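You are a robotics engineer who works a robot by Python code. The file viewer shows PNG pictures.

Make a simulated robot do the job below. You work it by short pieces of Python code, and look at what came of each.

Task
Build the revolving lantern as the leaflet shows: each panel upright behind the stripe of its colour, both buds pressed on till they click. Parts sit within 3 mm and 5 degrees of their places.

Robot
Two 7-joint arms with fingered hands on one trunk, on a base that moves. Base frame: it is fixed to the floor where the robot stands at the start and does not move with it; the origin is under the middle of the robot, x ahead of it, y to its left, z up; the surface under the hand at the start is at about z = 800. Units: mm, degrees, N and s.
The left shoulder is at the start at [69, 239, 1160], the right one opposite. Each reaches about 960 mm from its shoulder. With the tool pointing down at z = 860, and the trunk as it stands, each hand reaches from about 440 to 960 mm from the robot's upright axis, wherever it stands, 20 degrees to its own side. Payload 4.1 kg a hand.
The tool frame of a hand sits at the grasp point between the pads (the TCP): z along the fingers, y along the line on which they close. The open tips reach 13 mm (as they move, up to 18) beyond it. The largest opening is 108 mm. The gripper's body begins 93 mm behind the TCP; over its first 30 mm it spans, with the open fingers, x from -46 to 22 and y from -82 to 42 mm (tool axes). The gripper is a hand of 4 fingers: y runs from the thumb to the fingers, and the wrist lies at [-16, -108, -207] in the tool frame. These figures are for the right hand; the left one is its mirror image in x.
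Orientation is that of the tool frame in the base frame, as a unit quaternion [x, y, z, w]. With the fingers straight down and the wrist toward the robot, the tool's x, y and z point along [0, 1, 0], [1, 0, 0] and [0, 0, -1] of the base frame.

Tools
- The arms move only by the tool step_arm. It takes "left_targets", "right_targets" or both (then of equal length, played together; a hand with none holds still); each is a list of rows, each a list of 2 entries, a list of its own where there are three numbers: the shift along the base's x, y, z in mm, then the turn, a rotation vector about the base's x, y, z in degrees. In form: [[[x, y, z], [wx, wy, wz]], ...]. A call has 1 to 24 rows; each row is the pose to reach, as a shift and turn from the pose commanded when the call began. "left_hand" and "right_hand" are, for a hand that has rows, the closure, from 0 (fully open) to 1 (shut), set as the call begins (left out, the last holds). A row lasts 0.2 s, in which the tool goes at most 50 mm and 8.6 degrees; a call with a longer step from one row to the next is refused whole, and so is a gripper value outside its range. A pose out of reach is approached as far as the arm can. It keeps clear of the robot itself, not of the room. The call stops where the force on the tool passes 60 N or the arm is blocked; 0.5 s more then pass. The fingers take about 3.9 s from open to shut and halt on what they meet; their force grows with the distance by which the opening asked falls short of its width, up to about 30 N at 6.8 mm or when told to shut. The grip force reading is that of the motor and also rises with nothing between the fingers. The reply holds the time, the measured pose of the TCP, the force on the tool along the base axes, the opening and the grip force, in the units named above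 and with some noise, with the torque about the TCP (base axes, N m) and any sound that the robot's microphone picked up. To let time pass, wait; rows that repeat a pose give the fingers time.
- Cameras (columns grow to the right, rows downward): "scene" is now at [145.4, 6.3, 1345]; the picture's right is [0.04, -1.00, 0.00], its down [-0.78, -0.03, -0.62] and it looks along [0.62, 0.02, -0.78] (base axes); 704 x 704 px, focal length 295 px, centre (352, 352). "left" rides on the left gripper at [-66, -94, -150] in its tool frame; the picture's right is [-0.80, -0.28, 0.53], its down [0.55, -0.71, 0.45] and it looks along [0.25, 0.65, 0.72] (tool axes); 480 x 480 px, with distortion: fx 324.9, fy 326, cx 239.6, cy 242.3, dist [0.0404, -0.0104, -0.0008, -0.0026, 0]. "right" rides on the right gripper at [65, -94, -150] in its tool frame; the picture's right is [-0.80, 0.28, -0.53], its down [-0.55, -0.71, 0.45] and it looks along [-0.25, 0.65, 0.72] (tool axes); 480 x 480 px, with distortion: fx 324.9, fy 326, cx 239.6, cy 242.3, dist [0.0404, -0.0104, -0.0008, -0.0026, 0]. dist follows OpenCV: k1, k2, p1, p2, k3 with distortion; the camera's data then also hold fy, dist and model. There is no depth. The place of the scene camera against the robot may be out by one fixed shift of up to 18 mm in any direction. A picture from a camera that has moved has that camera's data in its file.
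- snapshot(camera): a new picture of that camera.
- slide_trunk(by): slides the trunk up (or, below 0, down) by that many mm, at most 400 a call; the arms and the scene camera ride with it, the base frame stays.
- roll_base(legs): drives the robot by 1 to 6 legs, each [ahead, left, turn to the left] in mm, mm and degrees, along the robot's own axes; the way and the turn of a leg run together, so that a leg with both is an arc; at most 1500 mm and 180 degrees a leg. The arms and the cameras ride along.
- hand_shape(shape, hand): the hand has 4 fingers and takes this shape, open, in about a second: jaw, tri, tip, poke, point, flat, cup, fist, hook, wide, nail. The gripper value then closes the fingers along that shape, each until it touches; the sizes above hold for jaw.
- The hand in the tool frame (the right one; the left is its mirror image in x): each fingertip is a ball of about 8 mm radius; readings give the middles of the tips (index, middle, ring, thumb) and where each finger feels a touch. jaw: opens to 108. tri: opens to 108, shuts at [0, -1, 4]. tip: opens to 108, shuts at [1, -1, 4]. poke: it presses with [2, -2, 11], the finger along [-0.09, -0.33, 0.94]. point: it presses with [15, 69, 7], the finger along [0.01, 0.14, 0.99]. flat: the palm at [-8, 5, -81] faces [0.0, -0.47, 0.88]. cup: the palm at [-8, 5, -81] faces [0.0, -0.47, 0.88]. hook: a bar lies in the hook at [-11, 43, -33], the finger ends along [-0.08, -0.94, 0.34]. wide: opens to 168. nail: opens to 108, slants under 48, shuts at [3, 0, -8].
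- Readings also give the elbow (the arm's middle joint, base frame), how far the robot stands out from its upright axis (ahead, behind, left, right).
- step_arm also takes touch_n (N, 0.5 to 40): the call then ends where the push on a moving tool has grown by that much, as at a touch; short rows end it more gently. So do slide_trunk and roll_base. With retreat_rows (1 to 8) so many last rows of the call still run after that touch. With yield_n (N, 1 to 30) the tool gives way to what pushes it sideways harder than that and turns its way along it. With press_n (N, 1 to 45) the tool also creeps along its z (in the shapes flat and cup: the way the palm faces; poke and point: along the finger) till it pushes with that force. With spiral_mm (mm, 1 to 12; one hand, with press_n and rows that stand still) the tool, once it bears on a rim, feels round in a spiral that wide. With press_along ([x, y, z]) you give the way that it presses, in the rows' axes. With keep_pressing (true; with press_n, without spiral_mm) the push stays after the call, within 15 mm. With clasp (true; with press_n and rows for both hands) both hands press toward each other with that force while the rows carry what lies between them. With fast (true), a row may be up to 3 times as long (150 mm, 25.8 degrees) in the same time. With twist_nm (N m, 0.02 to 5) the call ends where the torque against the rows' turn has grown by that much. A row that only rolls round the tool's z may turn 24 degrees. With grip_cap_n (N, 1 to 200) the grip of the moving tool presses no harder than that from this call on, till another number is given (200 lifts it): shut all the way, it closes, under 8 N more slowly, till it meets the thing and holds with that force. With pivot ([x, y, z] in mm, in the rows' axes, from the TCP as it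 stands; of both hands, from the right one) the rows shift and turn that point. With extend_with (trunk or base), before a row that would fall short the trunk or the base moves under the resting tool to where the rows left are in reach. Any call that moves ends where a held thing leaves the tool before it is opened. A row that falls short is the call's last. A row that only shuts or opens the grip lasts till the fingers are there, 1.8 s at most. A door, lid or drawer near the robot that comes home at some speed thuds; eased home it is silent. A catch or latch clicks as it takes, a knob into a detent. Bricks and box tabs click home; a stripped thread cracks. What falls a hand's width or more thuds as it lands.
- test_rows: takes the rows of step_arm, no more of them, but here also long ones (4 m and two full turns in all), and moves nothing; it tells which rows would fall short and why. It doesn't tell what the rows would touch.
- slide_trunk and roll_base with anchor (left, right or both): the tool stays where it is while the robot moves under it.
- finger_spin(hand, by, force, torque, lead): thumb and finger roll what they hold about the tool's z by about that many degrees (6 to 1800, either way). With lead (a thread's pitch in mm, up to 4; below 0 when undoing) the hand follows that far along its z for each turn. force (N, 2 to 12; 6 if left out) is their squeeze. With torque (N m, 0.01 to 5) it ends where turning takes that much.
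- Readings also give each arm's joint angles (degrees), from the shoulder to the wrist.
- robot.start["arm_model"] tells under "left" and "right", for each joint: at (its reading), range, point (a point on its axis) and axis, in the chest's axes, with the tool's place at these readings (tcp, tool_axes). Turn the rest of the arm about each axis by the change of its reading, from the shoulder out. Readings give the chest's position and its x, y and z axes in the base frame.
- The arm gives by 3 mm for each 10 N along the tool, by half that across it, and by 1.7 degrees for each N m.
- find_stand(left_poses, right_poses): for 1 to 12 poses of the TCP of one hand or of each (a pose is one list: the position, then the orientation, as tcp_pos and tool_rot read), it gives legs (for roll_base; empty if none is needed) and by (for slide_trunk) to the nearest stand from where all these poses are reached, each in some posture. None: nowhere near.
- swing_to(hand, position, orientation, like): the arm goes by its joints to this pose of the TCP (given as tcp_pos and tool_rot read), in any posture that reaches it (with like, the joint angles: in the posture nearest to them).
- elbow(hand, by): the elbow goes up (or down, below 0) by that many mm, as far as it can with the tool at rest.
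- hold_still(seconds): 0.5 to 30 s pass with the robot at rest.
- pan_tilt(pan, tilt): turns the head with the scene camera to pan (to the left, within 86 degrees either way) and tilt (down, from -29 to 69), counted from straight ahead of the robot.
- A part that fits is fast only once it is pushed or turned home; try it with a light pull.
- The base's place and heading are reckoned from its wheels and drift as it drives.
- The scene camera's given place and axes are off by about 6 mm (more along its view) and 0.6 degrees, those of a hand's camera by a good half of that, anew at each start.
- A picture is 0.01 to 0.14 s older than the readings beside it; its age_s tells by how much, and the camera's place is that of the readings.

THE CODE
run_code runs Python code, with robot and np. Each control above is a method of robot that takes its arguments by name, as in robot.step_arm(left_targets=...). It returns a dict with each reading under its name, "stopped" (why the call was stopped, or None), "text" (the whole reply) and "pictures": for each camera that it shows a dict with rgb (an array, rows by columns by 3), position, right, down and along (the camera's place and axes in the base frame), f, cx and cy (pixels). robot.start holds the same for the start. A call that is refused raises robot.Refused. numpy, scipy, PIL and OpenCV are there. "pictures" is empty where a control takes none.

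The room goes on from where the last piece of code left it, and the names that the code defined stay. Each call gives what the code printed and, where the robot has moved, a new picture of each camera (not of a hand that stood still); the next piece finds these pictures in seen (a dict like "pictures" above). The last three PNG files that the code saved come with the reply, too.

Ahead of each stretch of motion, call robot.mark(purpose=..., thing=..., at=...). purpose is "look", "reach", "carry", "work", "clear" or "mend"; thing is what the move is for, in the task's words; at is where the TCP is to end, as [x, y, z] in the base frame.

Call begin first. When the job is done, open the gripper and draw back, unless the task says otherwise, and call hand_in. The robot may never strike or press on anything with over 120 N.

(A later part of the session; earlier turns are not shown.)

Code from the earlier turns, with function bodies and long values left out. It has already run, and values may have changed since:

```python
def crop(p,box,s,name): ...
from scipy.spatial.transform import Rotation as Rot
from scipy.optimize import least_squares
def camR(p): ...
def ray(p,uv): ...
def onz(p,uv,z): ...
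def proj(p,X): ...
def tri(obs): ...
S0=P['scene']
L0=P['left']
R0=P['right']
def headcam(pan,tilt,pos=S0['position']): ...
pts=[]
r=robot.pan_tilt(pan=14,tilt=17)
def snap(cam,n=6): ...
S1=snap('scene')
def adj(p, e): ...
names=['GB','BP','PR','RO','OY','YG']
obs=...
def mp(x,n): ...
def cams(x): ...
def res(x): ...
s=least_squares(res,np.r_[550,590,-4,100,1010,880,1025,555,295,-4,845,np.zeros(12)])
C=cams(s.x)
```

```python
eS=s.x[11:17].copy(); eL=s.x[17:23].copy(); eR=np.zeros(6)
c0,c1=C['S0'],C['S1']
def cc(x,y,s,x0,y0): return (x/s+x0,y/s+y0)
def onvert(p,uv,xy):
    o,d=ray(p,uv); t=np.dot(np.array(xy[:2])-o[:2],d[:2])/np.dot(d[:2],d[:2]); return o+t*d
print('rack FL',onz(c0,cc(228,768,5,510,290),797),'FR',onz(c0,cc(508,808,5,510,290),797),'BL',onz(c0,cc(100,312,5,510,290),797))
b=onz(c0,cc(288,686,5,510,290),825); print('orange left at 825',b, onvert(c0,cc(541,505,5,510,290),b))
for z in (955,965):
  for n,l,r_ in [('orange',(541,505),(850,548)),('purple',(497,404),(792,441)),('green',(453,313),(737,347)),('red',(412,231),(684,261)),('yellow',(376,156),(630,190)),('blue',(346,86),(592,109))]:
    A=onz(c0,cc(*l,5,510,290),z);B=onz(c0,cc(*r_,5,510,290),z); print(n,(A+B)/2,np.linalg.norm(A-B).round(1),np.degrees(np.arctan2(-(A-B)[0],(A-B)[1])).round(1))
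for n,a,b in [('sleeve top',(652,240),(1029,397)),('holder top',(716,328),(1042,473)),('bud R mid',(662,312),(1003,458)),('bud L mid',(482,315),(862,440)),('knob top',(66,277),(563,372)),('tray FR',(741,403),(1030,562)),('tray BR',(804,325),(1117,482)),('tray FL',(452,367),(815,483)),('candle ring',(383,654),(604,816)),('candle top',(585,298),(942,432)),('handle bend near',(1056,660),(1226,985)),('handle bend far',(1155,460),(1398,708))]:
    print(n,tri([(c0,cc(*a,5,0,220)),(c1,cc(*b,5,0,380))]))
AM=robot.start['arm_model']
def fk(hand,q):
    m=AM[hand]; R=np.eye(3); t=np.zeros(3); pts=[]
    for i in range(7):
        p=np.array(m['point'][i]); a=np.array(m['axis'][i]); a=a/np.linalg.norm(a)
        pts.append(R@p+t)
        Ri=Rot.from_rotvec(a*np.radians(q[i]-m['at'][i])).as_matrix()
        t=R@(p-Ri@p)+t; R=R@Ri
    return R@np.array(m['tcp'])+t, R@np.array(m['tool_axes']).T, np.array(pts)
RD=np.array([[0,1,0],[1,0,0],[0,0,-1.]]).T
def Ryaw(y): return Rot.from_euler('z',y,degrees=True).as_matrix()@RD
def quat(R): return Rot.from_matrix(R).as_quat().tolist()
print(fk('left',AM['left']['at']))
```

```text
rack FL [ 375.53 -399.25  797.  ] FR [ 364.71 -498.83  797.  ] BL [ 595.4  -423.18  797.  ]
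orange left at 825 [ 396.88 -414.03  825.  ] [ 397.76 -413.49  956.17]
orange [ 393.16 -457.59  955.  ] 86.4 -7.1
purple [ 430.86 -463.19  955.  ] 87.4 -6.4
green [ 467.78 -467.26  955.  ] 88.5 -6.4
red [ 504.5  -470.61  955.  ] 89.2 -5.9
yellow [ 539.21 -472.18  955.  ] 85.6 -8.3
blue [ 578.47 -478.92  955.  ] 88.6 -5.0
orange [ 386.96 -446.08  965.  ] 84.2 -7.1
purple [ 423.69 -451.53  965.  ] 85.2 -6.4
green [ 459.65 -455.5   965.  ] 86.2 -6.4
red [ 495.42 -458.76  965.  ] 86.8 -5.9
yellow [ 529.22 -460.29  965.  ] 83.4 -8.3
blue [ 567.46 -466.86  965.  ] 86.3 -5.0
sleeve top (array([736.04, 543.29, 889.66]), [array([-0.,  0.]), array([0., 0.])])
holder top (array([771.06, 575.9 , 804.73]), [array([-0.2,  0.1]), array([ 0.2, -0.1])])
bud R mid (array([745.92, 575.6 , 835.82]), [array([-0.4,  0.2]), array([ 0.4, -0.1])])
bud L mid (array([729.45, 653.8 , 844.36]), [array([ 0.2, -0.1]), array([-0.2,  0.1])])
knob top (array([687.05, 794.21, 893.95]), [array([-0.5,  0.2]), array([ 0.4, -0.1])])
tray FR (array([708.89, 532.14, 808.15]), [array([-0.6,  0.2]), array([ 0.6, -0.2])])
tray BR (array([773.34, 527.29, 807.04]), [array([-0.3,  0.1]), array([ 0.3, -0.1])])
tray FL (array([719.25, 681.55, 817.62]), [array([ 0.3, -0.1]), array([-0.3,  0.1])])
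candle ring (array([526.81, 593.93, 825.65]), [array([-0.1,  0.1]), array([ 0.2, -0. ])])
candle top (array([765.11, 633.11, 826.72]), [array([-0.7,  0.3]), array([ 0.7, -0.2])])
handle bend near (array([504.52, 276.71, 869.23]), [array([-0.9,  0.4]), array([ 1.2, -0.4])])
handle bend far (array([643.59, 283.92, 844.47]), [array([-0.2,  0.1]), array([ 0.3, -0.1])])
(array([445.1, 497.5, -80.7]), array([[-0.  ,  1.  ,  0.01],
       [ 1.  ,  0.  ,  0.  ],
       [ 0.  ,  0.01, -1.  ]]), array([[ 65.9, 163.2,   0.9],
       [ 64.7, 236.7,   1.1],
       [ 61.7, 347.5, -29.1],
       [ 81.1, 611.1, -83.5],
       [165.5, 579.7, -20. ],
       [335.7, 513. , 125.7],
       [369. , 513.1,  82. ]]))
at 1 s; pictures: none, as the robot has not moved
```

```python
def ik(hand,pos,R,q0,w=0.02):
    rg=np.array(AM[hand]['range'])
    def f(q):
        p,Rq,_=fk(hand,q); return np.r_[p-pos,Rot.from_matrix(Rq@R.T).as_rotvec()*300,w*(q-q0)]
    s=least_squares(f,np.clip(q0,rg[:,0]+5.1,rg[:,1]-5.1),bounds=(rg[:,0]+5,rg[:,1]-5),max_nfev=40)
    return s.x,np.linalg.norm(s.fun[:6])
LC=np.array([560,590.]); th=-9.4
def slot(a): return LC+88*np.array([np.cos(np.radians(a+th)),np.sin(np.radians(a+th))])
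targets=[('blue rack',[578,-479,945],-6),('orange rack',[393,-458,945],-6),('orange up',[393,-458,1140],-6),('mid',[450,100,1160],20),
('green up',[*slot(0),1140],th),('green',[*slot(0),955],th),('red up',[*slot(180),1140],th),('red',[*slot(180),955],th),
('blue up',[*slot(60),1140],th+60),('blue',[*slot(60),955],th+60),('orange up',[*slot(240),1140],th+60),('orange',[*slot(240),955],th+60),
('yellow up',[*slot(300),1140],th+120),('yellow',[*slot(300),955],th+120),('purple up',[*slot(120),1140],th+120),('purple',[*slot(120),955],th+120)]
for ch in ([4,330,1260],):
    q=np.array(AM['right']['at'])
    for n,p,y in targets:
        q,e=ik('right',np.array(p)-ch,Ryaw(y),q); _,_,pts=fk('right',q)
        print(n,q.round(),round(e,1),'elbow',(pts[3]+ch).round(),'wrist',(pts[5]+ch).round())
rp=[list(p)+quat(Ryaw(y)) for n,p,y in targets if n in ('blue rack','orange rack','green up','green','red up','red','blue up','blue','yellow up','yellow','purple up','purple')]
lp=[list(p)+quat(Ryaw(0)) for p in [[745,555,870],[690,795,885],[525,595,835],[560,590,1080],[585,289,860]]]
print(robot.find_stand(left_poses=lp,right_poses=rp))
```

```text
blue rack [  48.   94.  -83.   68.  -90.   17. -167.] 113.5 elbow [ 175. -282. 1304.] wrist [ 447. -357. 1130.]
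orange rack [  42.  113.  -95.   89.  -89.    0. -167.] 95.5 elbow [  79. -277. 1380.] wrist [ 281. -356. 1128.]
orange up [  71.  127.  -93.   97.  -90.   32. -167.] 128.8 elbow [  -7. -252. 1413.] wrist [ 299. -327. 1310.]
mid [  95.   94.  -79.  134.  -95.   59. -133.] 0.0 elbow [ 210. -249. 1407.] wrist [ 354.   48. 1367.]
green up [ 112.    1.  -85.   45. -103.   80. -101.] 0.0 elbow [ 421.  268. 1381.] wrist [ 537.  577. 1347.]
green [  98.   -7.  -93.   42. -111.   69.  -93.] 0.0 elbow [ 425.  286. 1274.] wrist [ 537.  577. 1162.]
red up [ 119.    0.  -81.   71. -100.   90.  -76.] 0.0 elbow [ 399.  284. 1421.] wrist [ 364.  606. 1347.]
red [ 106.   -9.  -94.   68. -111.   81.  -66.] 0.0 elbow [ 407.  312. 1311.] wrist [ 364.  606. 1162.]
blue up [ 102.    0.  -70.   42.  -95.   59. -166.] 0.0 elbow [ 438.  256. 1327.] wrist [ 560.  564. 1347.]
blue [  88.   -6.  -78.   39. -102.   45. -165.] 0.0 elbow [ 431.  264. 1222.] wrist [ 560.  564. 1162.]
orange up [  99.   25.  -72.   93. -103.   63. -136.] 0.0 elbow [ 468.   97. 1361.] wrist [ 448.  428. 1347.]
orange [  85.   18.  -82.   92. -123.   54. -129.] 0.0 elbow [ 474.  107. 1246.] wrist [ 448.  428. 1162.]
yellow up [ 130.    8. -130.   59. -159.  -58.  -85.] 0.0 elbow [ 387.  245. 1484.] wrist [ 644.  412. 1347.]
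yellow [ 114.   -0. -133.   56. -159.  -47.  -95.] 0.0 elbow [ 427.  263. 1370.] wrist [ 644.  412. 1162.]
purple up [ 131.  -12. -127.   37. -159.  -61.  -70.] 0.0 elbow [ 341.  355. 1423.] wrist [ 582.  577. 1347.]
purple [ 116.  -18. -131.   40. -159.  -46.  -80.] 11.7 elbow [ 367.  360. 1328.] wrist [ 577.  564. 1163.]
{'stopped': None, 'text': 'legs: [[150.0, 300.0, 0.0], [0.0, 0.0, 15.0]]\nby: 0.0', 'legs': [[150.0, 300.0, 0.0], [0.0, 0.0, 15.0]], 'by': 0.0, 'pictures': {}}
at 1 s; pictures: scene
```

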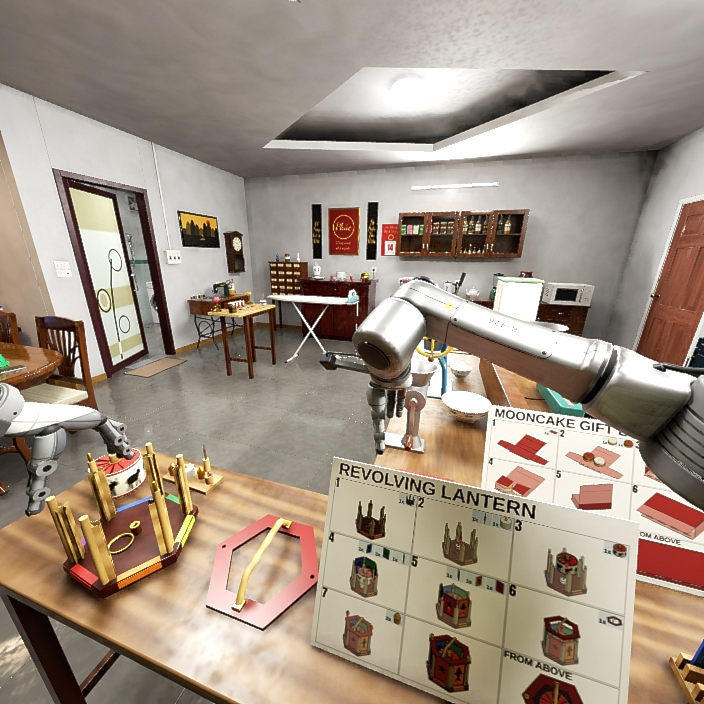

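```python
def trial(hand,ch,hd,q,targets,pr=True):
    Rz=Rot.from_euler('z',hd,degrees=True).as_matrix(); ch=np.array(ch,float); q=np.array(q,float); es=[]
    for n,p,y in targets:
        q,e=ik(hand,Rz.T@(np.array(p)-ch),Rz.T@(Ryaw(y) if np.isscalar(y) else y),q); _,_,pts=fk(hand,q); es.append(e)
        if pr: print(n,q.round(),round(e,1),'elbow',(Rz@pts[3]+ch).round(),'wrist',(Rz@pts[5]+ch).round())
    return es
trial('right',[80,250,1260],0,[97,28,-62,76,63,-89,65],[targets[3]]+targets)
print()
tl=[(n,p,y-180 if y>100 else y) for n,p,y in targets]
trial('left',[0,-50,1260],0,AM['left']['at'],[tl[4],tl[3]]+tl)
```

```text
mid [  65.   52.  -27.  139.   89. -110.   70.] 129.3 elbow [ 471. -217. 1229.] wrist [ 507.   64. 1423.]
blue rack [ -9.  82.   0.  90.  79. -45.   4.] 0.1 elbow [ 147. -371. 1201.] wrist [ 469. -484. 1152.]
orange rack [-46.  64.  38. 112.  76. -51.  -2.] 0.0 elbow [ -31. -326. 1173.] wrist [ 284. -463. 1152.]
orange up [-50.  71.  67. 114.  90. -73.   2.] 0.0 elbow [ -17. -343. 1231.] wrist [ 284. -463. 1347.]
mid [-61. 140.  85. 139.  93. -61.  70.] 100.5 elbow [ 334. -245. 1467.] wrist [ 470.   66. 1415.]
green up [-61. 142.  78. 139.  64. -40. 115.] 430.7 elbow [ 343. -239. 1466.] wrist [ 466.   76. 1407.]
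green [-61. 142.  58. 139.  41. -29. 125.] 490.8 elbow [ 345. -244. 1457.] wrist [ 479.   41. 1325.]
red up [-57. 142.  91. 139.  95. -46. 103.] 446.7 elbow [ 332. -233. 1485.] wrist [ 442.   92. 1460.]
red [-61. 142.  71. 139.  79. -33. 102.] 514.4 elbow [ 344. -241. 1463.] wrist [ 489.   54. 1361.]
blue up [-61. 142.  74. 139.  46. -15.  84.] 454.4 elbow [ 343. -240. 1464.] wrist [ 460.   75. 1397.]
blue [-61. 142.  57. 139.  10. -11. 108.] 516.9 elbow [ 345. -245. 1456.] wrist [ 449.   51. 1328.]
orange up [-61. 142.  63. 139.   8.  -8. 114.] 319.4 elbow [ 344. -243. 1459.] wrist [ 439.   65. 1355.]
orange [-61. 142.  49. 139. -18.  -7. 131.] 383.7 elbow [ 344. -247. 1453.] wrist [ 425.   37. 1293.]
yellow up [-61. 142.  64. 131.  -2.  16.  82.] 339.2 elbow [ 344. -243. 1460.] wrist [ 471.   58. 1371.]
yellow [-61. 142.  50. 139.  21.   8.  47.] 399.5 elbow [ 345. -247. 1453.] wrist [ 466.   31. 1299.]
purple up [-61. 142.  70. 139.  14.   9.  73.] 461.6 elbow [ 344. -241. 1462.] wrist [ 434.   77. 1384.]
purple [-61. 142.  58. 139.   4.  10.  72.] 521.8 elbow [ 345. -244. 1457.] wrist [ 440.   56. 1334.]

green up [ 37.  66.   2.  79.  69. -87.  -8.] 0.0 elbow [ 256.  516. 1182.] wrist [ 543.  609. 1347.]
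mid [  88.   57.  -63.  139.   81. -110.  117.] 69.7 elbow [ 401.  391. 1353.] wrist [ 423.   50. 1392.]
blue rack [ 98. -18. -99.  56.  61. -62. 102.] 52.9 elbow [ 380.  -67. 1249.] wrist [ 462. -388. 1160.]
orange rack [104. -18. -96.  83.  60. -77. 125.] 34.7 elbow [ 374.  -77. 1280.] wrist [ 300. -391. 1163.]
orange up [120. -15. -76.  77.  74. -89. 112.] 0.0 elbow [ 344.  -93. 1378.] wrist [ 287. -431. 1347.]
mid [  88.   57.  -63.  139.   81. -110.  117.] 69.7 elbow [ 401.  391. 1353.] wrist [ 423.   50. 1392.]
green up [ 54.  90. -47.  81.  99. -58.  -5.] 0.0 elbow [ 206.  545. 1317.] wrist [ 543.  609. 1347.]
green [ 40.  82. -52.  79.  94. -40.  -6.] 0.0 elbow [ 215.  544. 1243.] wrist [ 543.  609. 1162.]
red up [ 46. 119. -60. 103. 124. -40. -18.] 0.0 elbow [  53.  533. 1427.] wrist [ 369.  638. 1347.]
red [ 35. 107. -70. 102. 116. -18. -18.] 0.0 elbow [ 103.  556. 1363.] wrist [ 369.  638. 1162.]
blue up [ 61.  94. -65.  87.  67. -67.  67.] 0.0 elbow [ 193.  546. 1338.] wrist [ 535.  585. 1347.]
blue [ 45.  85. -69.  84.  53. -51.  81.] 0.0 elbow [ 210.  547. 1264.] wrist [ 535.  585. 1162.]
orange up [ 53. 110. -60. 126.  64. -72.  93.] 0.0 elbow [  97.  548. 1392.] wrist [ 423.  449. 1347.]
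orange [ 36.  98. -69. 122.  37. -62. 110.] 0.0 elbow [ 139.  561. 1315.] wrist [ 423.  449. 1162.]
yellow up [ 72.  86. -82.  53. -36.  84.  88.] 0.1 elbow [ 246.  527. 1332.] wrist [ 568.  615. 1347.]
yellow [ 54.  78. -82.  52. -30.  70.  76.] 0.0 elbow [ 257.  526. 1250.] wrist [ 568.  615. 1162.]
purple up [  75.   77. -142.   12.   14.  108.   57.] 10.6 elbow [ 280.  513. 1301.] wrist [ 498.  769. 1347.]
purple [  57.   70. -142.   14.   27.   94.   48.] 12.6 elbow [ 277.  510. 1210.] wrist [ 497.  767. 1165.]
at 1 s; pictures: none, as the robot has not moved
```

```python
last=r
def pose(hand,rr=None):
    rr=rr or last; return np.array(rr[hand+'_tcp_pos'],float),Rot.from_quat(rr[hand+'_tool_rot']).as_matrix()
def torows(p0,R0,path):
    return [[(np.array(p)-p0).tolist(),np.degrees(Rot.from_matrix(R@R0.T).as_rotvec()).tolist()] for p,R in path]
def emu(hand,st,path):
    bx,by,hd,dz=st; Rz=Rot.from_euler('z',hd,degrees=True).as_matrix()
    pp=[(Rz.T@(np.array(p,float)-[bx,by,dz]),Rz.T@(Ryaw(y) if np.isscalar(y) else y)) for p,y in path]
    return robot.test_rows(**{hand+'_targets':torows(*pose(hand),pp)})
import time
pathL=[([*slot(0),1140],th),([*slot(0),955],th),([*slot(0),1240],th),([700,100,1240],-6),([578,-479,1240],-6),([578,-479,945],-6),([393,-458,945],-6),([393,-458,1140],-6),([700,100,1240],-6),([*slot(60),1140],th+60),([*slot(60),955],th+60),([*slot(240),1140],th+60),([*slot(240),955],th+60),([*slot(180),1140],th),([*slot(180),955],th),([*slot(300),1140],th+120),([*slot(300),955],th+120),([*slot(120),1140],th+120),([*slot(120),955],th+120)]
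for st in [(0,-50,-20,150),(0,-100,-15,200),(-50,-100,-15,200)]:
    t=time.time(); x=emu('left',st,pathL); print(st,x['text'],time.time()-t)
print(x.keys())
```

```text
Traceback (most recent call last):
  File "code9", line 14, in <module>
    t=time.time(); x=emu('left',st,pathL); print(st,x['text'],time.time()-t)
                     ~~~^^^^^^^^^^^^^^^^^
  File "code9", line 10, in emu
    return robot.test_rows(**{hand+'_targets':torows(*pose(hand),pp)})
           ~~~~~~~~~~~~~~~^^^^^^^^^^^^^^^^^^^^^^^^^^^^^^^^^^^^^^^^^^^^
Refused: row 12 goes too far
at 1 s; pictures: scene
```

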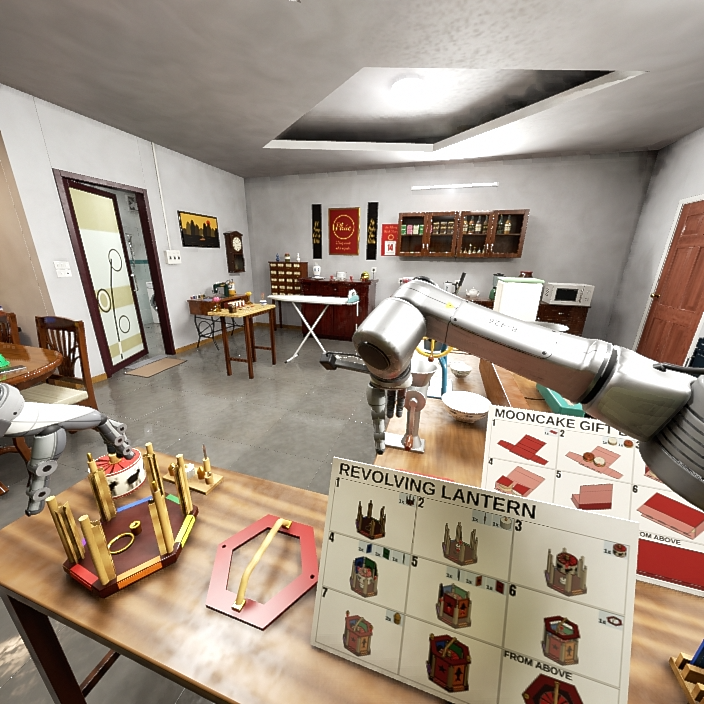

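```python
def isect(ps,ds):
    A=np.zeros((3,3));b=np.zeros(3)
    for o,d in zip(ps,ds):
        M=np.eye(3)-np.outer(d,d);A+=M;b+=M@o
    X=np.linalg.solve(A,b); return X,[np.linalg.norm(np.cross(X-o,d)) for o,d in zip(ps,ds)]
G={}
for h in ('left','right'):
    m=AM[h]; ps=np.array(m['point']); ds=np.array(m['axis']); ds/=np.linalg.norm(ds,axis=1)[:,None]
    S,e1=isect(ps[:3],ds[:3]); W,e2=isect(ps[4:],ds[4:]); T=np.array(m['tool_axes']).T
    q4=np.linspace(-5,150,311); Ws=Rot.from_rotvec(np.radians(q4-m['at'][3])[:,None]*ds[3]).apply(W-ps[3])+ps[3]
    D=np.linalg.norm(Ws-S,axis=1)
    G[h]=dict(S=S,W=W,ps=ps,ds=ds,T=T,wt=T.T@(W-m['tcp']),q4=q4,D=D,at=np.array(m['at']),rg=np.array(m['range']))
    print(h,S,np.round(e1,1),W,np.round(e2,1),G[h]['wt'],D.max(),q4[D.argmax()],np.interp([2,30,90,144],q4,D))
def euler3(R,a1,a2,a3):
    # R (n,3,3)=R(a1,t1)R(a2,t2)R(a3,t3); two solutions
    v=R@a3; c=v@a1
    A=a1@a3-(a1@a2)*(a2@a3); B=a1@np.cross(a2,a3); Cc=c-(a1@a2)*(a2@a3)
    out=[]
    for sg in (1,-1):
        t2=np.arctan2(B,A)+sg*np.arccos(np.clip(Cc/np.hypot(A,B),-1,1))
        R2=Rot.from_rotvec(t2[:,None]*a2); u=R2.apply(a3)
        t1=np.arctan2(np.cross(u,v)@a1,(u*v).sum(1)-(u@a1)*(v@a1))
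        t3=((Rot.from_rotvec(t1[:,None]*a1)*R2).inv()*Rot.from_matrix(R)).as_rotvec()@a3
        out.append(np.degrees(np.stack([t1,t2,t3],1)))
    return out
wrap=lambda a:(a+180)%360-180
def allik(h,pos,R,n=72):
    g=G[h]; Wt=pos+R@g['wt']; d=np.linalg.norm(Wt-g['S']); i=g['D'].argmax()
    if d>g['D'][i] or d<g['D'][-1]: return np.zeros((0,7)),np.zeros(0),np.zeros((0,3))
    q4=np.interp(-d,-g['D'][i:],g['q4'][i:]); R4=Rot.from_rotvec(np.radians(q4-g['at'][3])*g['ds'][3])
    w0=R4.apply(g['W']-g['ps'][3])+g['ps'][3]-g['S']; w0/=np.linalg.norm(w0); w1=(Wt-g['S'])/d
    ax=np.cross(w0,w1); Ra=Rot.from_rotvec(ax/np.linalg.norm(ax)*np.arccos(w0@w1))
    Rs=Rot.from_rotvec(np.linspace(0,2*np.pi,n,endpoint=False)[:,None]*w1)*Ra
    el=Rs.apply(g['ps'][3]-g['S'])+g['S']
    Rw=((Rs*R4).inv()*Rot.from_matrix(R@g['T'].T)).as_matrix()
    Q=[];E=[]
    sb=euler3(Rw,*g['ds'][4:])
    for a in euler3(Rs.as_matrix(),*g['ds'][:3]):
        for b in sb:
            Q.append(wrap(np.c_[a,np.full(n,q4-g['at'][3]),b]+g['at']));E.append(el)
    Q=np.concatenate(Q);E=np.concatenate(E); mg=np.minimum(Q-g['rg'][:,0],g['rg'][:,1]-Q).min(1)
    return Q,mg,E
def best(h,st,p,y,br=-1):
    bx,by,hd,dz=st; Rz=Rot.from_euler('z',hd,degrees=True).as_matrix(); ch=np.array([bx+4,by+3,1160+dz])
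    Q,mg,E=allik(h,Rz.T@(np.array(p,float)-ch),Rz.T@(Ryaw(y) if np.isscalar(y) else y))
    if len(Q)==0: return -99,None,None
    E=E@Rz.T+ch; mg=np.where((Q[:,5]*br>0)&(E[:,2]>1100),mg,-99); i=mg.argmax(); return mg[i],Q[i],E[i]
need=[([578,-479,945],[-6]),([393,-458,945],[-6]),([393,-458,1100],[-6]),([578,-479,1100],[-6])]
for a,ys in [(0,[0]),(180,[0]),(60,[60]),(240,[60]),(120,[120,-60]),(300,[120,-60])]:
    for z in (955,1140): need.append(([*slot(a),z],[y+th for y in ys]))
t=time.time()
for h,bys,hds in [('left',range(-250,200,50),(-45,-30,-15,0)),('right',range(50,500,50),(0,15,30,45))]:
    out=[]
    for bx in (-60,0,60):
      for by in bys:
        for hd in hds:
          for dz in (100,250):
            ms=[]
            for p,ys in need:
                ms.append(max(best(h,(bx,by,hd,dz),p,y)[0] for y in ys))
                if ms[-1]<-3: break
            else: out.append((round(min(ms)),(bx,by,hd,dz),np.round(ms).astype(int).tolist()))
    out.sort(reverse=True); print(h,len(out),time.time()-t)
    for o in out[:12]: print(o)
```

```text
left [ 65.19 231.32   8.33] [13.2  9.   5.5] [321.67 485.57 114.95] [32.6  0.  32.6] [ -11.23 -122.34 -196.38] 727.1306077864426 15.0 [722.47 720.96 577.93 317.08]
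right [  76.72 -233.98   21.88] [11.  10.8  1.1] [580.17  41.97 165.27] [32.6  0.  32.6] [ -29.7   -84.56 -224.8 ] 725.2712732488083 5.0 [725.   708.44 537.3  262.47]
left 55 2.2897558212280273
(31, (-60, -100, -30, 100), [38, 33, 39, 42, 46, 35, 34, 37, 46, 43, 33, 31, 50, 44, 44, 47])
(26, (-60, -50, -45, 250), [41, 33, 32, 42, 50, 36, 34, 32, 54, 34, 34, 26, 42, 33, 38, 39])
(24, (-60, -50, -30, 100), [27, 28, 34, 34, 41, 34, 29, 37, 42, 44, 26, 24, 46, 45, 43, 47])
(24, (-60, -150, -30, 100), [44, 32, 36, 41, 41, 36, 29, 34, 46, 42, 31, 39, 24, 32, 46, 45])
(23, (0, -100, -30, 250), [28, 23, 29, 37, 49, 38, 36, 30, 57, 38, 37, 24, 49, 40, 44, 43])
(23, (0, -100, -30, 100), [37, 29, 36, 41, 37, 36, 30, 31, 36, 42, 25, 23, 40, 44, 42, 47])
(22, (0, -100, -45, 250), [42, 23, 22, 39, 46, 28, 31, 32, 51, 37, 33, 28, 40, 29, 37, 36])
(21, (60, -200, -15, 100), [31, 21, 30, 38, 52, 40, 37, 37, 54, 43, 31, 32, 50, 46, 47, 48])
(21, (0, -150, -15, 100), [25, 21, 29, 32, 59, 49, 34, 35, 62, 49, 33, 31, 50, 47, 46, 47])
(21, (0, -150, -30, 100), [40, 26, 33, 40, 41, 34, 21, 29, 43, 39, 27, 31, 47, 42, 43, 47])
(21, (0, -200, -15, 100), [33, 26, 33, 39, 39, 43, 39, 33, 45, 48, 35, 40, 21, 30, 47, 47])
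(20, (60, -150, -30, 250), [34, 22, 20, 39, 48, 34, 34, 31, 53, 36, 36, 26, 47, 38, 43, 41])
right 36 4.447202205657959
(34, (0, 250, 30, 100), [41, 36, 36, 34, 41, 36, 36, 36, 49, 54, 38, 37, 43, 48, 59, 47])
(33, (0, 200, 30, 100), [35, 33, 37, 36, 40, 36, 33, 35, 40, 45, 46, 45, 33, 36, 58, 47])
(33, (-60, 250, 30, 100), [33, 35, 40, 37, 44, 39, 37, 35, 46, 48, 46, 45, 35, 37, 53, 42])
(31, (0, 200, 45, 250), [34, 35, 31, 35, 43, 37, 32, 34, 55, 61, 45, 31, 46, 60, 66, 58])
(29, (60, 200, 30, 100), [33, 33, 31, 41, 40, 36, 29, 34, 41, 47, 39, 38, 36, 41, 61, 51])
(29, (60, 150, 45, 250), [41, 31, 32, 29, 41, 36, 31, 33, 47, 57, 47, 34, 41, 52, 66, 55])
(29, (-60, 200, 45, 100), [42, 35, 29, 33, 42, 35, 36, 32, 57, 58, 40, 39, 48, 47, 56, 46])
(28, (0, 300, 15, 100), [33, 34, 36, 37, 37, 40, 30, 37, 34, 40, 43, 42, 28, 34, 51, 44])
(27, (60, 300, 15, 100), [47, 32, 42, 38, 37, 39, 27, 35, 36, 42, 35, 34, 31, 37, 54, 48])
(25, (60, 250, 30, 250), [40, 37, 25, 38, 41, 39, 29, 32, 41, 50, 43, 29, 36, 46, 60, 54])
(25, (60, 200, 45, 250), [41, 32, 28, 34, 41, 36, 27, 28, 54, 58, 39, 25, 50, 60, 60, 47])
(25, (0, 250, 30, 250), [25, 43, 31, 41, 42, 39, 33, 37, 39, 50, 49, 36, 33, 45, 57, 56])
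at 1 s; pictures: none, as the robot has not moved
```

```python
def ikm(h,pos,R,q0):
    rg=G[h]['rg']
    def f(q):
        p,Rq,pts=fk(h,q); mg=np.minimum(q-rg[:,0],rg[:,1]-q)
        return np.r_[p-pos,Rot.from_matrix(Rq@R.T).as_rotvec()*300,np.exp(-mg/15),0.01*max(0,-40-pts[3][2])]
    s=least_squares(f,q0,max_nfev=60); q=s.x
    return q,np.linalg.norm(s.fun[:6]),np.minimum(q-rg[:,0],rg[:,1]-q).min()
def track(h,st,q,path,pr=True):
    bx,by,hd,dz=st; Rz=Rot.from_euler('z',hd,degrees=True).as_matrix(); ch=np.array([bx+4,by+3,1160+dz]); q=np.array(q,float); o=[]
    for n,p,y in path:
        q,e,m=ikm(h,Rz.T@(np.array(p,float)-ch),Rz.T@(Ryaw(y) if np.isscalar(y) else y),q); o.append(int(m) if e<1 else -int(e)-100)
        if pr: print(n,q.round(),round(e,1),round(m),'elbow',(Rz@fk(h,q)[2][3]+ch).round())
    return o
pR=targets[:3]+[('m1',[560,-300,1240],0),('mid',[680,100,1250],20)]+targets[4:]
pL=[('candle',[745,615,830],0),('spindle',[745,555,870],0),('drum',[690,795,885],0),('cring',[525,595,835],0),('over',[560,590,1100],0),('ring',[585,289,860],86-180),('ring2',[560,590,1060],-9.4-90)]
for st in [(60,280,20,100),(60,250,20,100),(40,250,25,100),(0,220,20,100),(60,250,20,180),(60,200,25,150)]:
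    print(st,track('right',st,[-9,82,0,90,79,-45,4],pR,False),track('left',st,AM['left']['at'],pL,False))
track('right',(60,250,20,100),[-9,82,0,90,79,-45,4],pR);track('left',(60,250,20,100),AM['left']['at'],pL)
print(onz(c0,(0,403),797),onz(c0,(200,421),797),onz(c0,(700,470),797))
```

```text
(60, 280, 20, 100) [17, 4, 9, 20, 15, -105, -111, -112, -125, -104, -108, -25, -101, -24, -32, -107, -114] [35, 44, 56, 24, 10, 40, 40]
(60, 250, 20, 100) [15, 4, 8, 20, 15, -109, -118, -118, -135, -107, -115, -29, -101, -29, -101, -113, -123] [35, 44, 57, 25, 11, 43, 38]
(40, 250, 25, 100) [13, 3, 7, 19, 15, -104, -109, -110, -121, -103, -107, -23, -32, -23, -30, -107, -113] [31, 42, 53, 31, 19, 34, 36]
(0, 220, 20, 100) [21, 5, 10, 24, 20, 35, 29, 29, 22, 37, 31, 28, 33, 53, 52, 33, 26] [29, 42, 54, 36, 23, 40, 33]
(60, 250, 20, 180) [17, 3, 5, 16, 10, -112, -126, -124, -144, -109, -123, -33, -103, -31, -102, -116, -133] [18, 24, 32, 21, 13, 35, 43]
(60, 200, 25, 150) [9, 1, 4, 14, 9, -113, -127, -125, -145, -111, -123, -33, -103, -30, -102, -119, -134] [21, 30, 40, 27, 18, 25, 41]
blue rack [-50.  69.  40.  88.  85. -45.  -5.] 0.0 16 elbow [ 164. -333. 1206.]
orange rack [-62.  43.  58. 108.  82. -56. -15.] 0.0 4 elbow [  -1. -270. 1161.]
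orange up [-58.  49.  87. 110.  88. -86.  -8.] 0.0 8 elbow [  37. -295. 1176.]
m1 [-43.  72.  81. 119.  86. -95.  20.] 0.0 20 elbow [ 193. -337. 1221.]
mid [-32. 122.  48. 128.  89. -59.  59.] 0.0 16 elbow [ 382. -231. 1455.]
green up [-70. 196.  87.  81.  78. -87. 114.] 9.9 -49 elbow [ 507.  225. 1390.]
green [-89. 201.  83.  80.  59. -81. 122.] 18.4 -54 elbow [ 525.  226. 1265.]
red up [-60. 201.  90.  97.  89. -91. 135.] 18.3 -54 elbow [ 458.  263. 1437.]
red [-86. 206.  85.  98.  63. -92. 142.] 35.0 -59 elbow [ 503.  263. 1277.]
blue up [-72. 195.  87.  80.  79. -52.  62.] 7.9 -48 elbow [ 513.  216. 1385.]
blue [-90. 200.  82.  77.  55. -45.  72.] 15.2 -53 elbow [ 529.  219. 1262.]
orange up [-67. 177.  84. 120.  66. -56.  89.] 0.6 -30 elbow [ 529.  107. 1440.]
orange [-88. 185.  74. 115.  37. -56.  99.] 1.9 -38 elbow [ 560.  133. 1299.]
yellow up [-74. 176.  75.  74. -29.  48. 121.] 0.6 -29 elbow [ 548.   94. 1398.]
yellow [-88. 183.  68.  73. -27.  33. 109.] 1.5 -36 elbow [ 563.  116. 1301.]
purple up [-71. 198.  76.  55. -26.  48. 127.] 13.9 -51 elbow [ 506.  234. 1377.]
purple [-89. 202.  77.  55. -37.  36. 123.] 23.5 -55 elbow [ 521.  234. 1260.]
candle [  77.   36. -111.   76.   42.  -26.   79.] 0.0 36 elbow [ 365.  734. 1218.]
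spindle [  77.   35. -102.   84.   43.  -38.   76.] 0.0 45 elbow [ 369.  730. 1219.]
drum [ 67.  55. -89.  80.  65. -30.  36.] 0.0 58 elbow [ 263.  826. 1220.]
cring [  67.   58. -110.  118.    9.  -47.   99.] 0.0 26 elbow [ 239.  839. 1219.]
over [ 60.  60. -52. 132.  55. -81.  61.] 0.0 12 elbow [ 224.  847. 1220.]
ring [ 81.  21. -94.  92. 107. -36. -41.] 0.0 44 elbow [ 420.  639. 1220.]
ring2 [ 77.  57. -66.  98. 125. -76. -66.] 0.0 39 elbow [ 276.  822. 1287.]
[410.32 699.13 797.  ] [390.25 285.15 797.  ] [ 337.74 -643.29  797.  ]
at 1 s; pictures: none, as the robot has not moved
```

```python
def emu_m(st,path):
    bx,by,hd,dz=st; Rz=Rot.from_euler('z',hd,degrees=True).as_matrix()
    pp=[(np.array([560,503,1073.]),Ryaw(0))]+[((Rz.T@(np.array(p,float)-[bx,by,dz]))*[1,-1,1],Ryaw(-(y-hd))) for p,y in path]
    rr=[(np.array([150,-700,1000.]),Ryaw(-110))]*len(pp)
    return robot.test_rows(left_targets=torows(*pose('left'),pp),right_targets=torows(*pose('right'),rr))
for st in [(0,220,20,100),(0,200,15,100),(30,230,12,100)]:
  for n,rk,a,y in [('blue',[578,-479],60,60),('green',[468,-467],0,0),('yellow',[541,-474],300,120),('purple',[431,-463],120,120),('orange',[393,-458],240,60),('red',[504,-470],180,0)]:
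    y+=th
    path=[([*rk,1020],-6),([*rk,945],-6),([*rk,1140],-6),([600,-250,1240],-6+(y+6)*.2),([640,100,1250],-6+(y+6)*.5),([*slot(a),1160],y),([*slot(a),955],y),([*slot(a),1060],y),([640,200,1140],y*.6),([600,-280,1140],y*.15),([*rk,1020],-6)]
    t=time.time(); x=emu_m(st,path); print(st,n,x['text'],round(time.time()-t,1))
```

```text
at its end (1 is at the shoulder); short by 51.0 mm and 6.0 degrees; another posture of the arm reaches the last pose; with extend_with the robot looks for a place from which the rows are in reach)
left fingertips at the last pose, as now bent (base frame): [[407.0, 803.0, 917.0], [400.0, 821.0, 917.0], [395.0, 838.0, 921.0], [287.0, 774.0, 919.0]]
right fingertips at the last pose, as now bent (base frame): [[136.0, -762.0, 998.0], [117.0, -756.0, 998.0], [101.0, -750.0, 1002.0], [162.0, -642.0, 1000.0]] 7.3
(0, 200, 15, 100) purple left hand would fall short: row 7, 8, 9, 10 (row 7: joint 1, 2 at its end (1 is at the shoulder); short by 462.0 mm and 46.0 degrees; another posture of the arm reaches the last pose; with extend_with the robot looks for a place from which the rows are in reach)
right hand would fall short: row 1, 2, 3, 4, 5, 6, 7, 8, 9, 10, 11, 12 (row 1: joint 2 at its end (1 is at the shoulder); short by 51.0 mm and 6.0 degrees; another posture of the arm reaches the last pose; with extend_with the robot looks for a place from which the rows are in reach)
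left fingertips at the last pose, as now bent (base frame): [[304.0, 764.0, 917.0], [297.0, 782.0, 917.0], [291.0, 799.0, 921.0], [184.0, 735.0, 919.0]]
right fingertips at the last pose, as now bent (base frame): [[136.0, -762.0, 998.0], [117.0, -756.0, 998.0], [101.0, -750.0, 1002.0], [162.0, -642.0, 1000.0]] 10.0
(0, 200, 15, 100) orange left hand would fall short: row 7, 8, 9, 10 (row 7: joint 1, 2 at its end (1 is at the shoulder); short by 325.0 mm and 21.0 degrees; another posture of the arm reaches the last pose; with extend_with the robot looks for a place from which the rows are in reach)
right hand would fall short: row 1, 2, 3, 4, 5, 6, 7, 8, 9, 10, 11, 12 (row 1: joint 2 at its end (1 is at the shoulder); short by 51.0 mm and 6.0 degrees; another posture of the arm reaches the last pose; with extend_with the robot looks for a place from which the rows are in reach)
left fingertips at the last pose, as now bent (base frame): [[268.0, 749.0, 917.0], [261.0, 767.0, 917.0], [256.0, 784.0, 921.0], [149.0, 720.0, 919.0]]
right fingertips at the last pose, as now bent (base frame): [[136.0, -762.0, 998.0], [117.0, -756.0, 998.0], [101.0, -750.0, 1002.0], [162.0, -642.0, 1000.0]] 9.0
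(0, 200, 15, 100) red left hand would fall short: row 7, 8, 9, 10, 11 (row 7: joint 1, 2 at its end (1 is at the shoulder); short by 480.0 mm and 1.0 degrees; another posture of the arm reaches the last pose; with extend_with the robot looks for a place from which the rows are in reach)
right hand would fall short: row 1, 2, 3, 4, 5, 6, 7, 8, 9, 10, 11, 12 (row 1: joint 2 at its end (1 is at the shoulder); short by 51.0 mm and 6.0 degrees; another posture of the arm reaches the last pose; with extend_with the robot looks for a place from which the rows are in reach)
left fingertips at the last pose, as now bent (base frame): [[372.0, 789.0, 917.0], [366.0, 807.0, 917.0], [360.0, 824.0, 921.0], [253.0, 761.0, 919.0]]
right fingertips at the last pose, as now bent (base frame): [[136.0, -762.0, 998.0], [117.0, -756.0, 998.0], [101.0, -750.0, 1002.0], [162.0, -642.0, 1000.0]] 8.4
(30, 230, 12, 100) blue right hand would fall short: row 1, 2, 3, 4, 5, 6, 7, 8, 9, 10, 11, 12 (row 1: joint 2 at its end (1 is at the shoulder); short by 51.0 mm and 6.0 degrees; another posture of the arm reaches the last pose; with extend_with the robot looks for a place from which the rows are in reach)
left fingertips at the last pose, as now bent (base frame): [[448.0, 816.0, 917.0], [442.0, 834.0, 917.0], [438.0, 852.0, 921.0], [327.0, 794.0, 919.0]]
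right fingertips at the last pose, as now bent (base frame): [[136.0, -762.0, 998.0], [117.0, -756.0, 998.0], [101.0, -750.0, 1002.0], [162.0, -642.0, 1000.0]] 8.8
(30, 230, 12, 100) green left hand would fall short: row 7, 8, 9, 10, 11 (row 7: joint 2 at its end (1 is at the shoulder); short by 424.0 mm and 1.0 degrees; another posture of the arm reaches the last pose; with extend_with the robot looks for a place from which the rows are in reach)
right hand would fall short: row 1, 2, 3, 4, 5, 6, 7, 8, 9, 10, 11, 12 (row 1: joint 2 at its end (1 is at the shoulder); short by 51.0 mm and 6.0 degrees; another posture of the arm reaches the last pose; with extend_with the robot looks for a place from which the rows are in reach)
left fingertips at the last pose, as now bent (base frame): [[343.0, 781.0, 917.0], [337.0, 800.0, 917.0], [333.0, 817.0, 921.0], [222.0, 759.0, 919.0]]
right fingertips at the last pose, as now bent (base frame): [[136.0, -762.0, 998.0], [117.0, -756.0, 998.0], [101.0, -750.0, 1002.0], [162.0, -642.0, 1000.0]] 8.7
(30, 230, 12, 100) yellow right hand would fall short: row 1, 2, 3, 4, 5, 6, 7, 8, 9, 10, 11, 12 (row 1: joint 2 at its end (1 is at the shoulder); short by 51.0 mm and 6.0 degrees; another posture of the arm reaches the last pose; with extend_with the robot looks for a place from which the rows are in reach)
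left fingertips at the last pose, as now bent (base frame): [[413.0, 804.0, 917.0], [407.0, 822.0, 917.0], [403.0, 839.0, 921.0], [292.0, 781.0, 919.0]]
right fingertips at the last pose, as now bent (base frame): [[136.0, -762.0, 998.0], [117.0, -756.0, 998.0], [101.0, -750.0, 1002.0], [162.0, -642.0, 1000.0]] 8.3
(30, 230, 12, 100) purple left hand would fall short: row 7, 8, 9, 10 (row 7: joint 1, 2 at its end (1 is at the shoulder); short by 444.0 mm and 44.0 degrees; another posture of the arm reaches the last pose; with extend_with the robot looks for a place from which the rows are in reach)
right hand would fall short: row 1, 2, 3, 4, 5, 6, 7, 8, 9, 10, 11, 12 (row 1: joint 2 at its end (1 is at the shoulder); short by 51.0 mm and 6.0 degrees; another posture of the arm reaches the last pose; with extend_with the robot looks for a place from which the rows are in reach)
left fingertips at the last pose, as now bent (base frame): [[308.0, 770.0, 917.0], [302.0, 788.0, 917.0], [297.0, 805.0, 921.0], [187.0, 747.0, 919.0]]
right fingertips at the last pose, as now bent (base frame): [[136.0, -762.0, 998.0], [117.0, -756.0, 998.0], [101.0, -750.0, 1002.0], [162.0, -642.0, 1000.0]] 9.3
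(30, 230, 12, 100) orange left hand would fall short: row 7, 8, 9, 10 (row 7: joint 1, 2 at its end (1 is at the shoulder); short by 307.0 mm and 19.0 degrees; another posture of the arm reaches the last pose; with extend_with the robot looks for a place from which the rows are in reach)
right hand would fall short: row 1, 2, 3, 4, 5, 6, 7, 8, 9, 10, 11, 12 (row 1: joint 2 at its end (1 is at the shoulder); short by 51.0 mm and 6.0 degrees; another posture of the arm reaches the last pose; with extend_with the robot looks for a place from which the rows are in reach)
left fingertips at the last pose, as now bent (base frame): [[272.0, 757.0, 917.0], [266.0, 775.0, 917.0], [261.0, 793.0, 921.0], [151.0, 735.0, 919.0]]
right fingertips at the last pose, as now bent (base frame): [[136.0, -762.0, 998.0], [117.0, -756.0, 998.0], [101.0, -750.0, 1002.0], [162.0, -642.0, 1000.0]] 9.1
(30, 230, 12, 100) red left hand would fall short: row 7, 8, 9, 10, 11 (row 7: joint 2 at its end (1 is at the shoulder); short by 468.0 mm and 1.0 degrees; another posture of the arm reaches the last pose; with extend_with the robot looks for a place from which the rows are in reach)
right hand would fall short: row 1, 2, 3, 4, 5, 6, 7, 8, 9, 10, 11, 12 (row 1: joint 2 at its end (1 is at the shoulder); short by 51.0 mm and 6.0 degrees; another posture of the arm reaches the last pose; with extend_with the robot looks for a place from which the rows are in reach)
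left fingertips at the last pose, as now bent (base frame): [[378.0, 792.0, 917.0], [372.0, 810.0, 917.0], [367.0, 827.0, 921.0], [257.0, 769.0, 919.0]]
right fingertips at the last pose, as now bent (base frame): [[136.0, -762.0, 998.0], [117.0, -756.0, 998.0], [101.0, -750.0, 1002.0], [162.0, -642.0, 1000.0]] 8.6
at 1 s; pictures: scene
```

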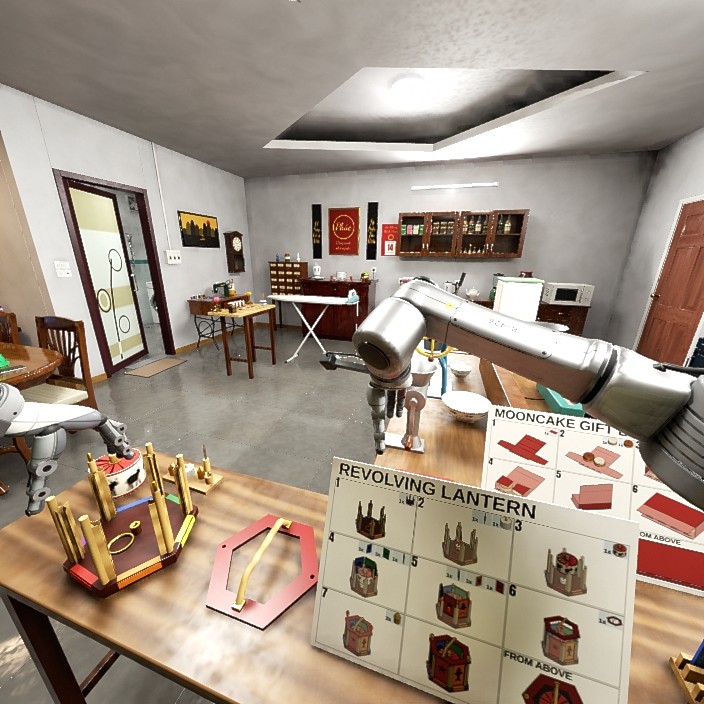

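```python
def short(x,h='left'): 
    l=[t for t in x['text'].split('\n') if t.startswith(h+' hand would')]; return l[0][:150] if l else 'ok'
for st in [(0,200,15,220),(20,230,18,260)]:
  for n,rk,a,y in [('green',[468,-467],0,0),('purple',[431,-463],120,120),('orange',[393,-458],240,60),('red',[504,-470],180,0)]:
    y+=th
    path=[([*rk,1020],-6),([*rk,945],-6),([*rk,1120],-6),([620,-300,1240],-6+(y+6)*.2),([700,100,1240],-6+(y+6)*.6),([*slot(a),1160],y),([*slot(a),955],y),([*slot(a),1060],y),([660,200,1140],y*.6),([620,-280,1140],y*.15)]
    t=time.time(); x=emu_m(st,path); print(st,n,short(x),round(time.time()-t,1))
```

```text
(0, 200, 15, 220) green left hand would fall short: row 8, 9 (row 8: the arm would meet the robot's body; short by 72.0 mm and 0.0 degrees; another posture of the arm reaches 10.1
(0, 200, 15, 220) purple left hand would fall short: row 8, 9 (row 8: the arm would meet the robot's body; short by 196.0 mm and 0.0 degrees; another posture of the arm reache 9.5
(0, 200, 15, 220) orange ok 4.3
(0, 200, 15, 220) red left hand would fall short: row 8, 9 (row 8: the arm would meet the robot's body; short by 102.0 mm and 0.0 degrees; another posture of the arm reache 12.3
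(20, 230, 18, 260) green ok 4.7
(20, 230, 18, 260) purple ok 9.8
(20, 230, 18, 260) orange ok 3.7
(20, 230, 18, 260) red ok 4.2
at 1 s; pictures: scene
```

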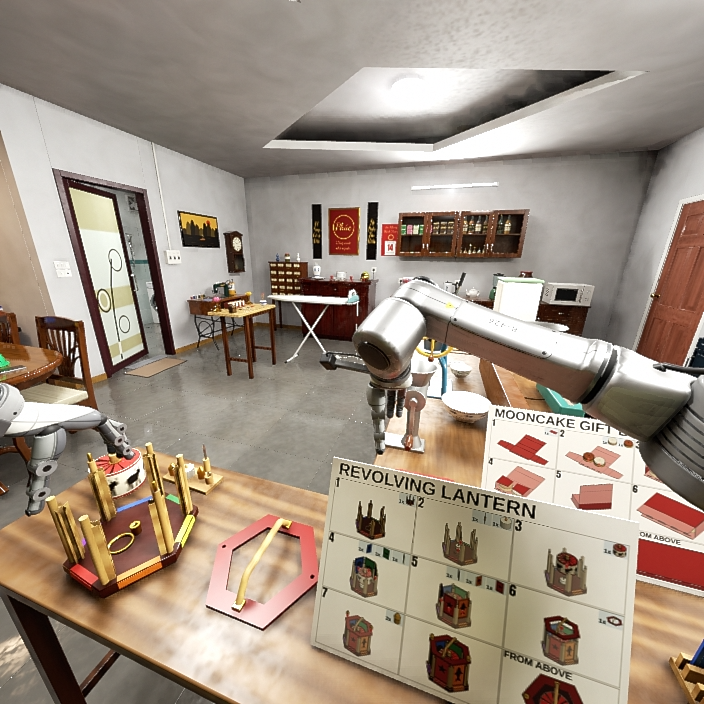

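```python
L0a=snap('left')
robot.mark(purpose="reach",thing="stand in front of the lantern base",at=[293,872,1173])
last=robot.slide_trunk(by=90)
last=robot.pan_tilt(pan=60,tilt=42)
print(last['text'])
S2=snap('scene'); L1=snap('left'); R1=snap('right')
```

```text
time_s: 4.6
left_tcp_pos: [452.0, 500.9, 1163.4]
left_tool_rot: [0.707, 0.707, 0.0, 0.0]
left_contact_force: [0.3, 0.0, -0.8]
left_ft_torque: [0.0, -0.02, 0.04]
left_gripper_width: 107.4
left_finger_force: 0.1
left_shape: jaw
left_fingertips: [[-9.0, 61.3, 4.6], [10.4, 60.8, 3.8], [28.1, 61.2, -0.5], [7.3, -60.7, 2.3]]
left_joint angles: [-2.9, 74.7, 34.9, 133.2, 77.8, -93.4, 32.8]
left_elbow: [85.0, 615.8, 1167.2]
right_tcp_pos: [674.4, 77.7, 1184.9]
right_tool_rot: [0.708, 0.706, -0.001, 0.0]
right_contact_force: [1.0, 0.2, -0.4]
right_ft_torque: [-0.04, 0.01, 0.02]
right_gripper_width: 107.9
right_finger_force: 0.0
right_shape: jaw
right_fingertips: [[9.5, 61.4, 4.2], [-9.7, 61.9, 3.6], [-28.1, 62.5, 0.0], [-6.8, -61.0, 1.4]]
right_joint angles: [97.3, 28.1, -62.1, 76.0, -117.3, 89.4, -114.7]
right_elbow: [468.3, -257.9, 1346.5]
trunk travel left (down, up): [-756.0, 184.0]
robot x, y, heading: [-3.2, 1.0, -0.1]
stands out: [756.0, 289.0, 695.0, 327.0]
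chest position: [4.6, 2.3, 1249.5]
chest axes: [[1.0, 0.0, -0.0036], [0.0, 1.0, -0.0022], [0.0036, 0.0022, 1.0]]
head pan, tilt: [60.1, 41.9]
at 5 s; pictures: scene, right, left
```

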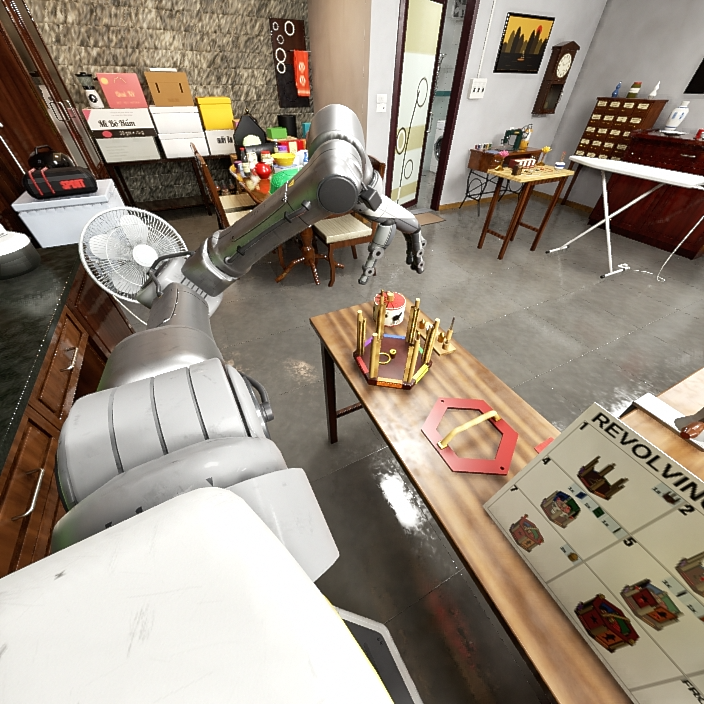

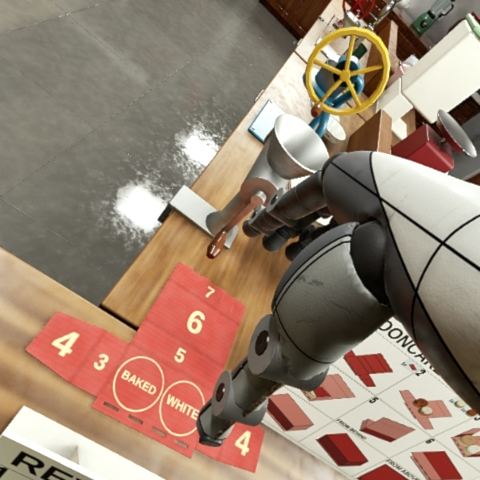

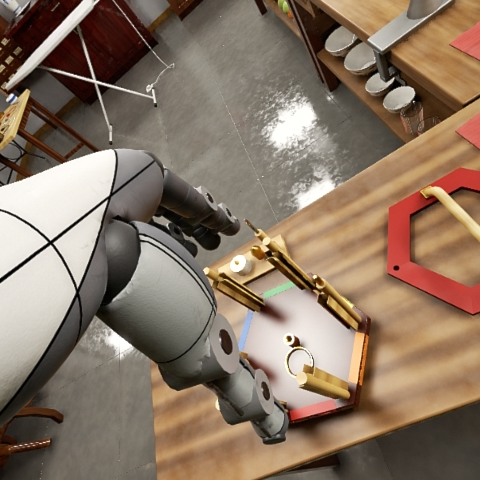

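```python
c2=adj(S2,eS)
for z in (750,850,950): print(z,onz(c2,(0,470),z),onz(c2,(82,262),z))
o,d1=ray(c2,(79,240));o,d2=ray(c2,(187,255));o,d3=ray(c2,(133,255))
a=np.arccos(d1@d2)
for D in (300,400,450): print(D,o+d3*D/a)
print('table corner',onz(c2,(309,319),797),'leg foot',onz(c2,(333,443),0))
```

```text
750 [-434.46  788.79  750.  ] [-352.17 1990.83  750.  ]
850 [-353.55  688.22  850.  ] [-283.08 1717.6   850.  ]
950 [-272.64  587.64  950.  ] [-213.99 1444.37  950.  ]
300 [ -38.04 1312.64  990.73]
400 [ -93.66 1720.64  838.91]
450 [-121.47 1924.64  763.  ]
table corner [434.29 924.94 797.  ] leg foot [468.02 857.48   0.  ]
at 5 s; pictures: none, as the robot has not moved
```

```python
last=robot.roll_base(legs=[[85,234,20]])
print(last['stopped'])
last=robot.pan_tilt(pan=-18,tilt=26)
print(last['text'])
S3=snap('scene'); L2=snap('left'); R2=snap('right')
crop(S3,(0,380,400,680),4,'a.png')
```

```text
None
time_s: 9.0
left_tcp_pos: [297.3, 872.9, 1163.0]
left_tool_rot: [0.574, 0.819, -0.002, 0.0]
left_contact_force: [-0.1, 0.3, 1.0]
left_ft_torque: [0.01, 0.01, 0.02]
left_gripper_width: 107.4
left_finger_force: 0.0
left_shape: jaw
left_fingertips: [[-9.0, 61.3, 4.6], [10.4, 60.8, 3.8], [28.1, 61.2, -0.5], [7.3, -60.7, 2.3]]
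left_joint angles: [-2.9, 74.7, 34.9, 133.2, 77.9, -93.4, 32.8]
left_elbow: [-89.3, 852.6, 1164.3]
right_tcp_pos: [650.0, 549.3, 1185.4]
right_tool_rot: [0.573, 0.819, -0.001, 0.001]
right_contact_force: [0.2, 0.4, -0.2]
right_ft_torque: [0.03, 0.0, 0.02]
right_gripper_width: 107.9
right_finger_force: 0.0
right_shape: jaw
right_fingertips: [[9.5, 61.4, 4.2], [-9.7, 61.9, 3.6], [-28.1, 62.5, 0.0], [-6.8, -61.0, 1.4]]
right_joint angles: [97.3, 28.2, -62.1, 76.1, -117.3, 89.4, -114.7]
right_elbow: [571.4, 164.2, 1347.4]
trunk travel left (down, up): [-756.0, 184.0]
robot x, y, heading: [41.4, 244.0, 20.0]
stands out: [756.0, 289.0, 694.0, 327.0]
chest position: [46.9, 249.2, 1248.4]
chest axes: [[0.9396, 0.3421, -0.0036], [-0.3421, 0.9397, -0.0022], [0.0026, 0.0032, 1.0]]
head pan, tilt: [-18.1, 26.0]
at 9 s; pictures: scene, right, left, a.png
```

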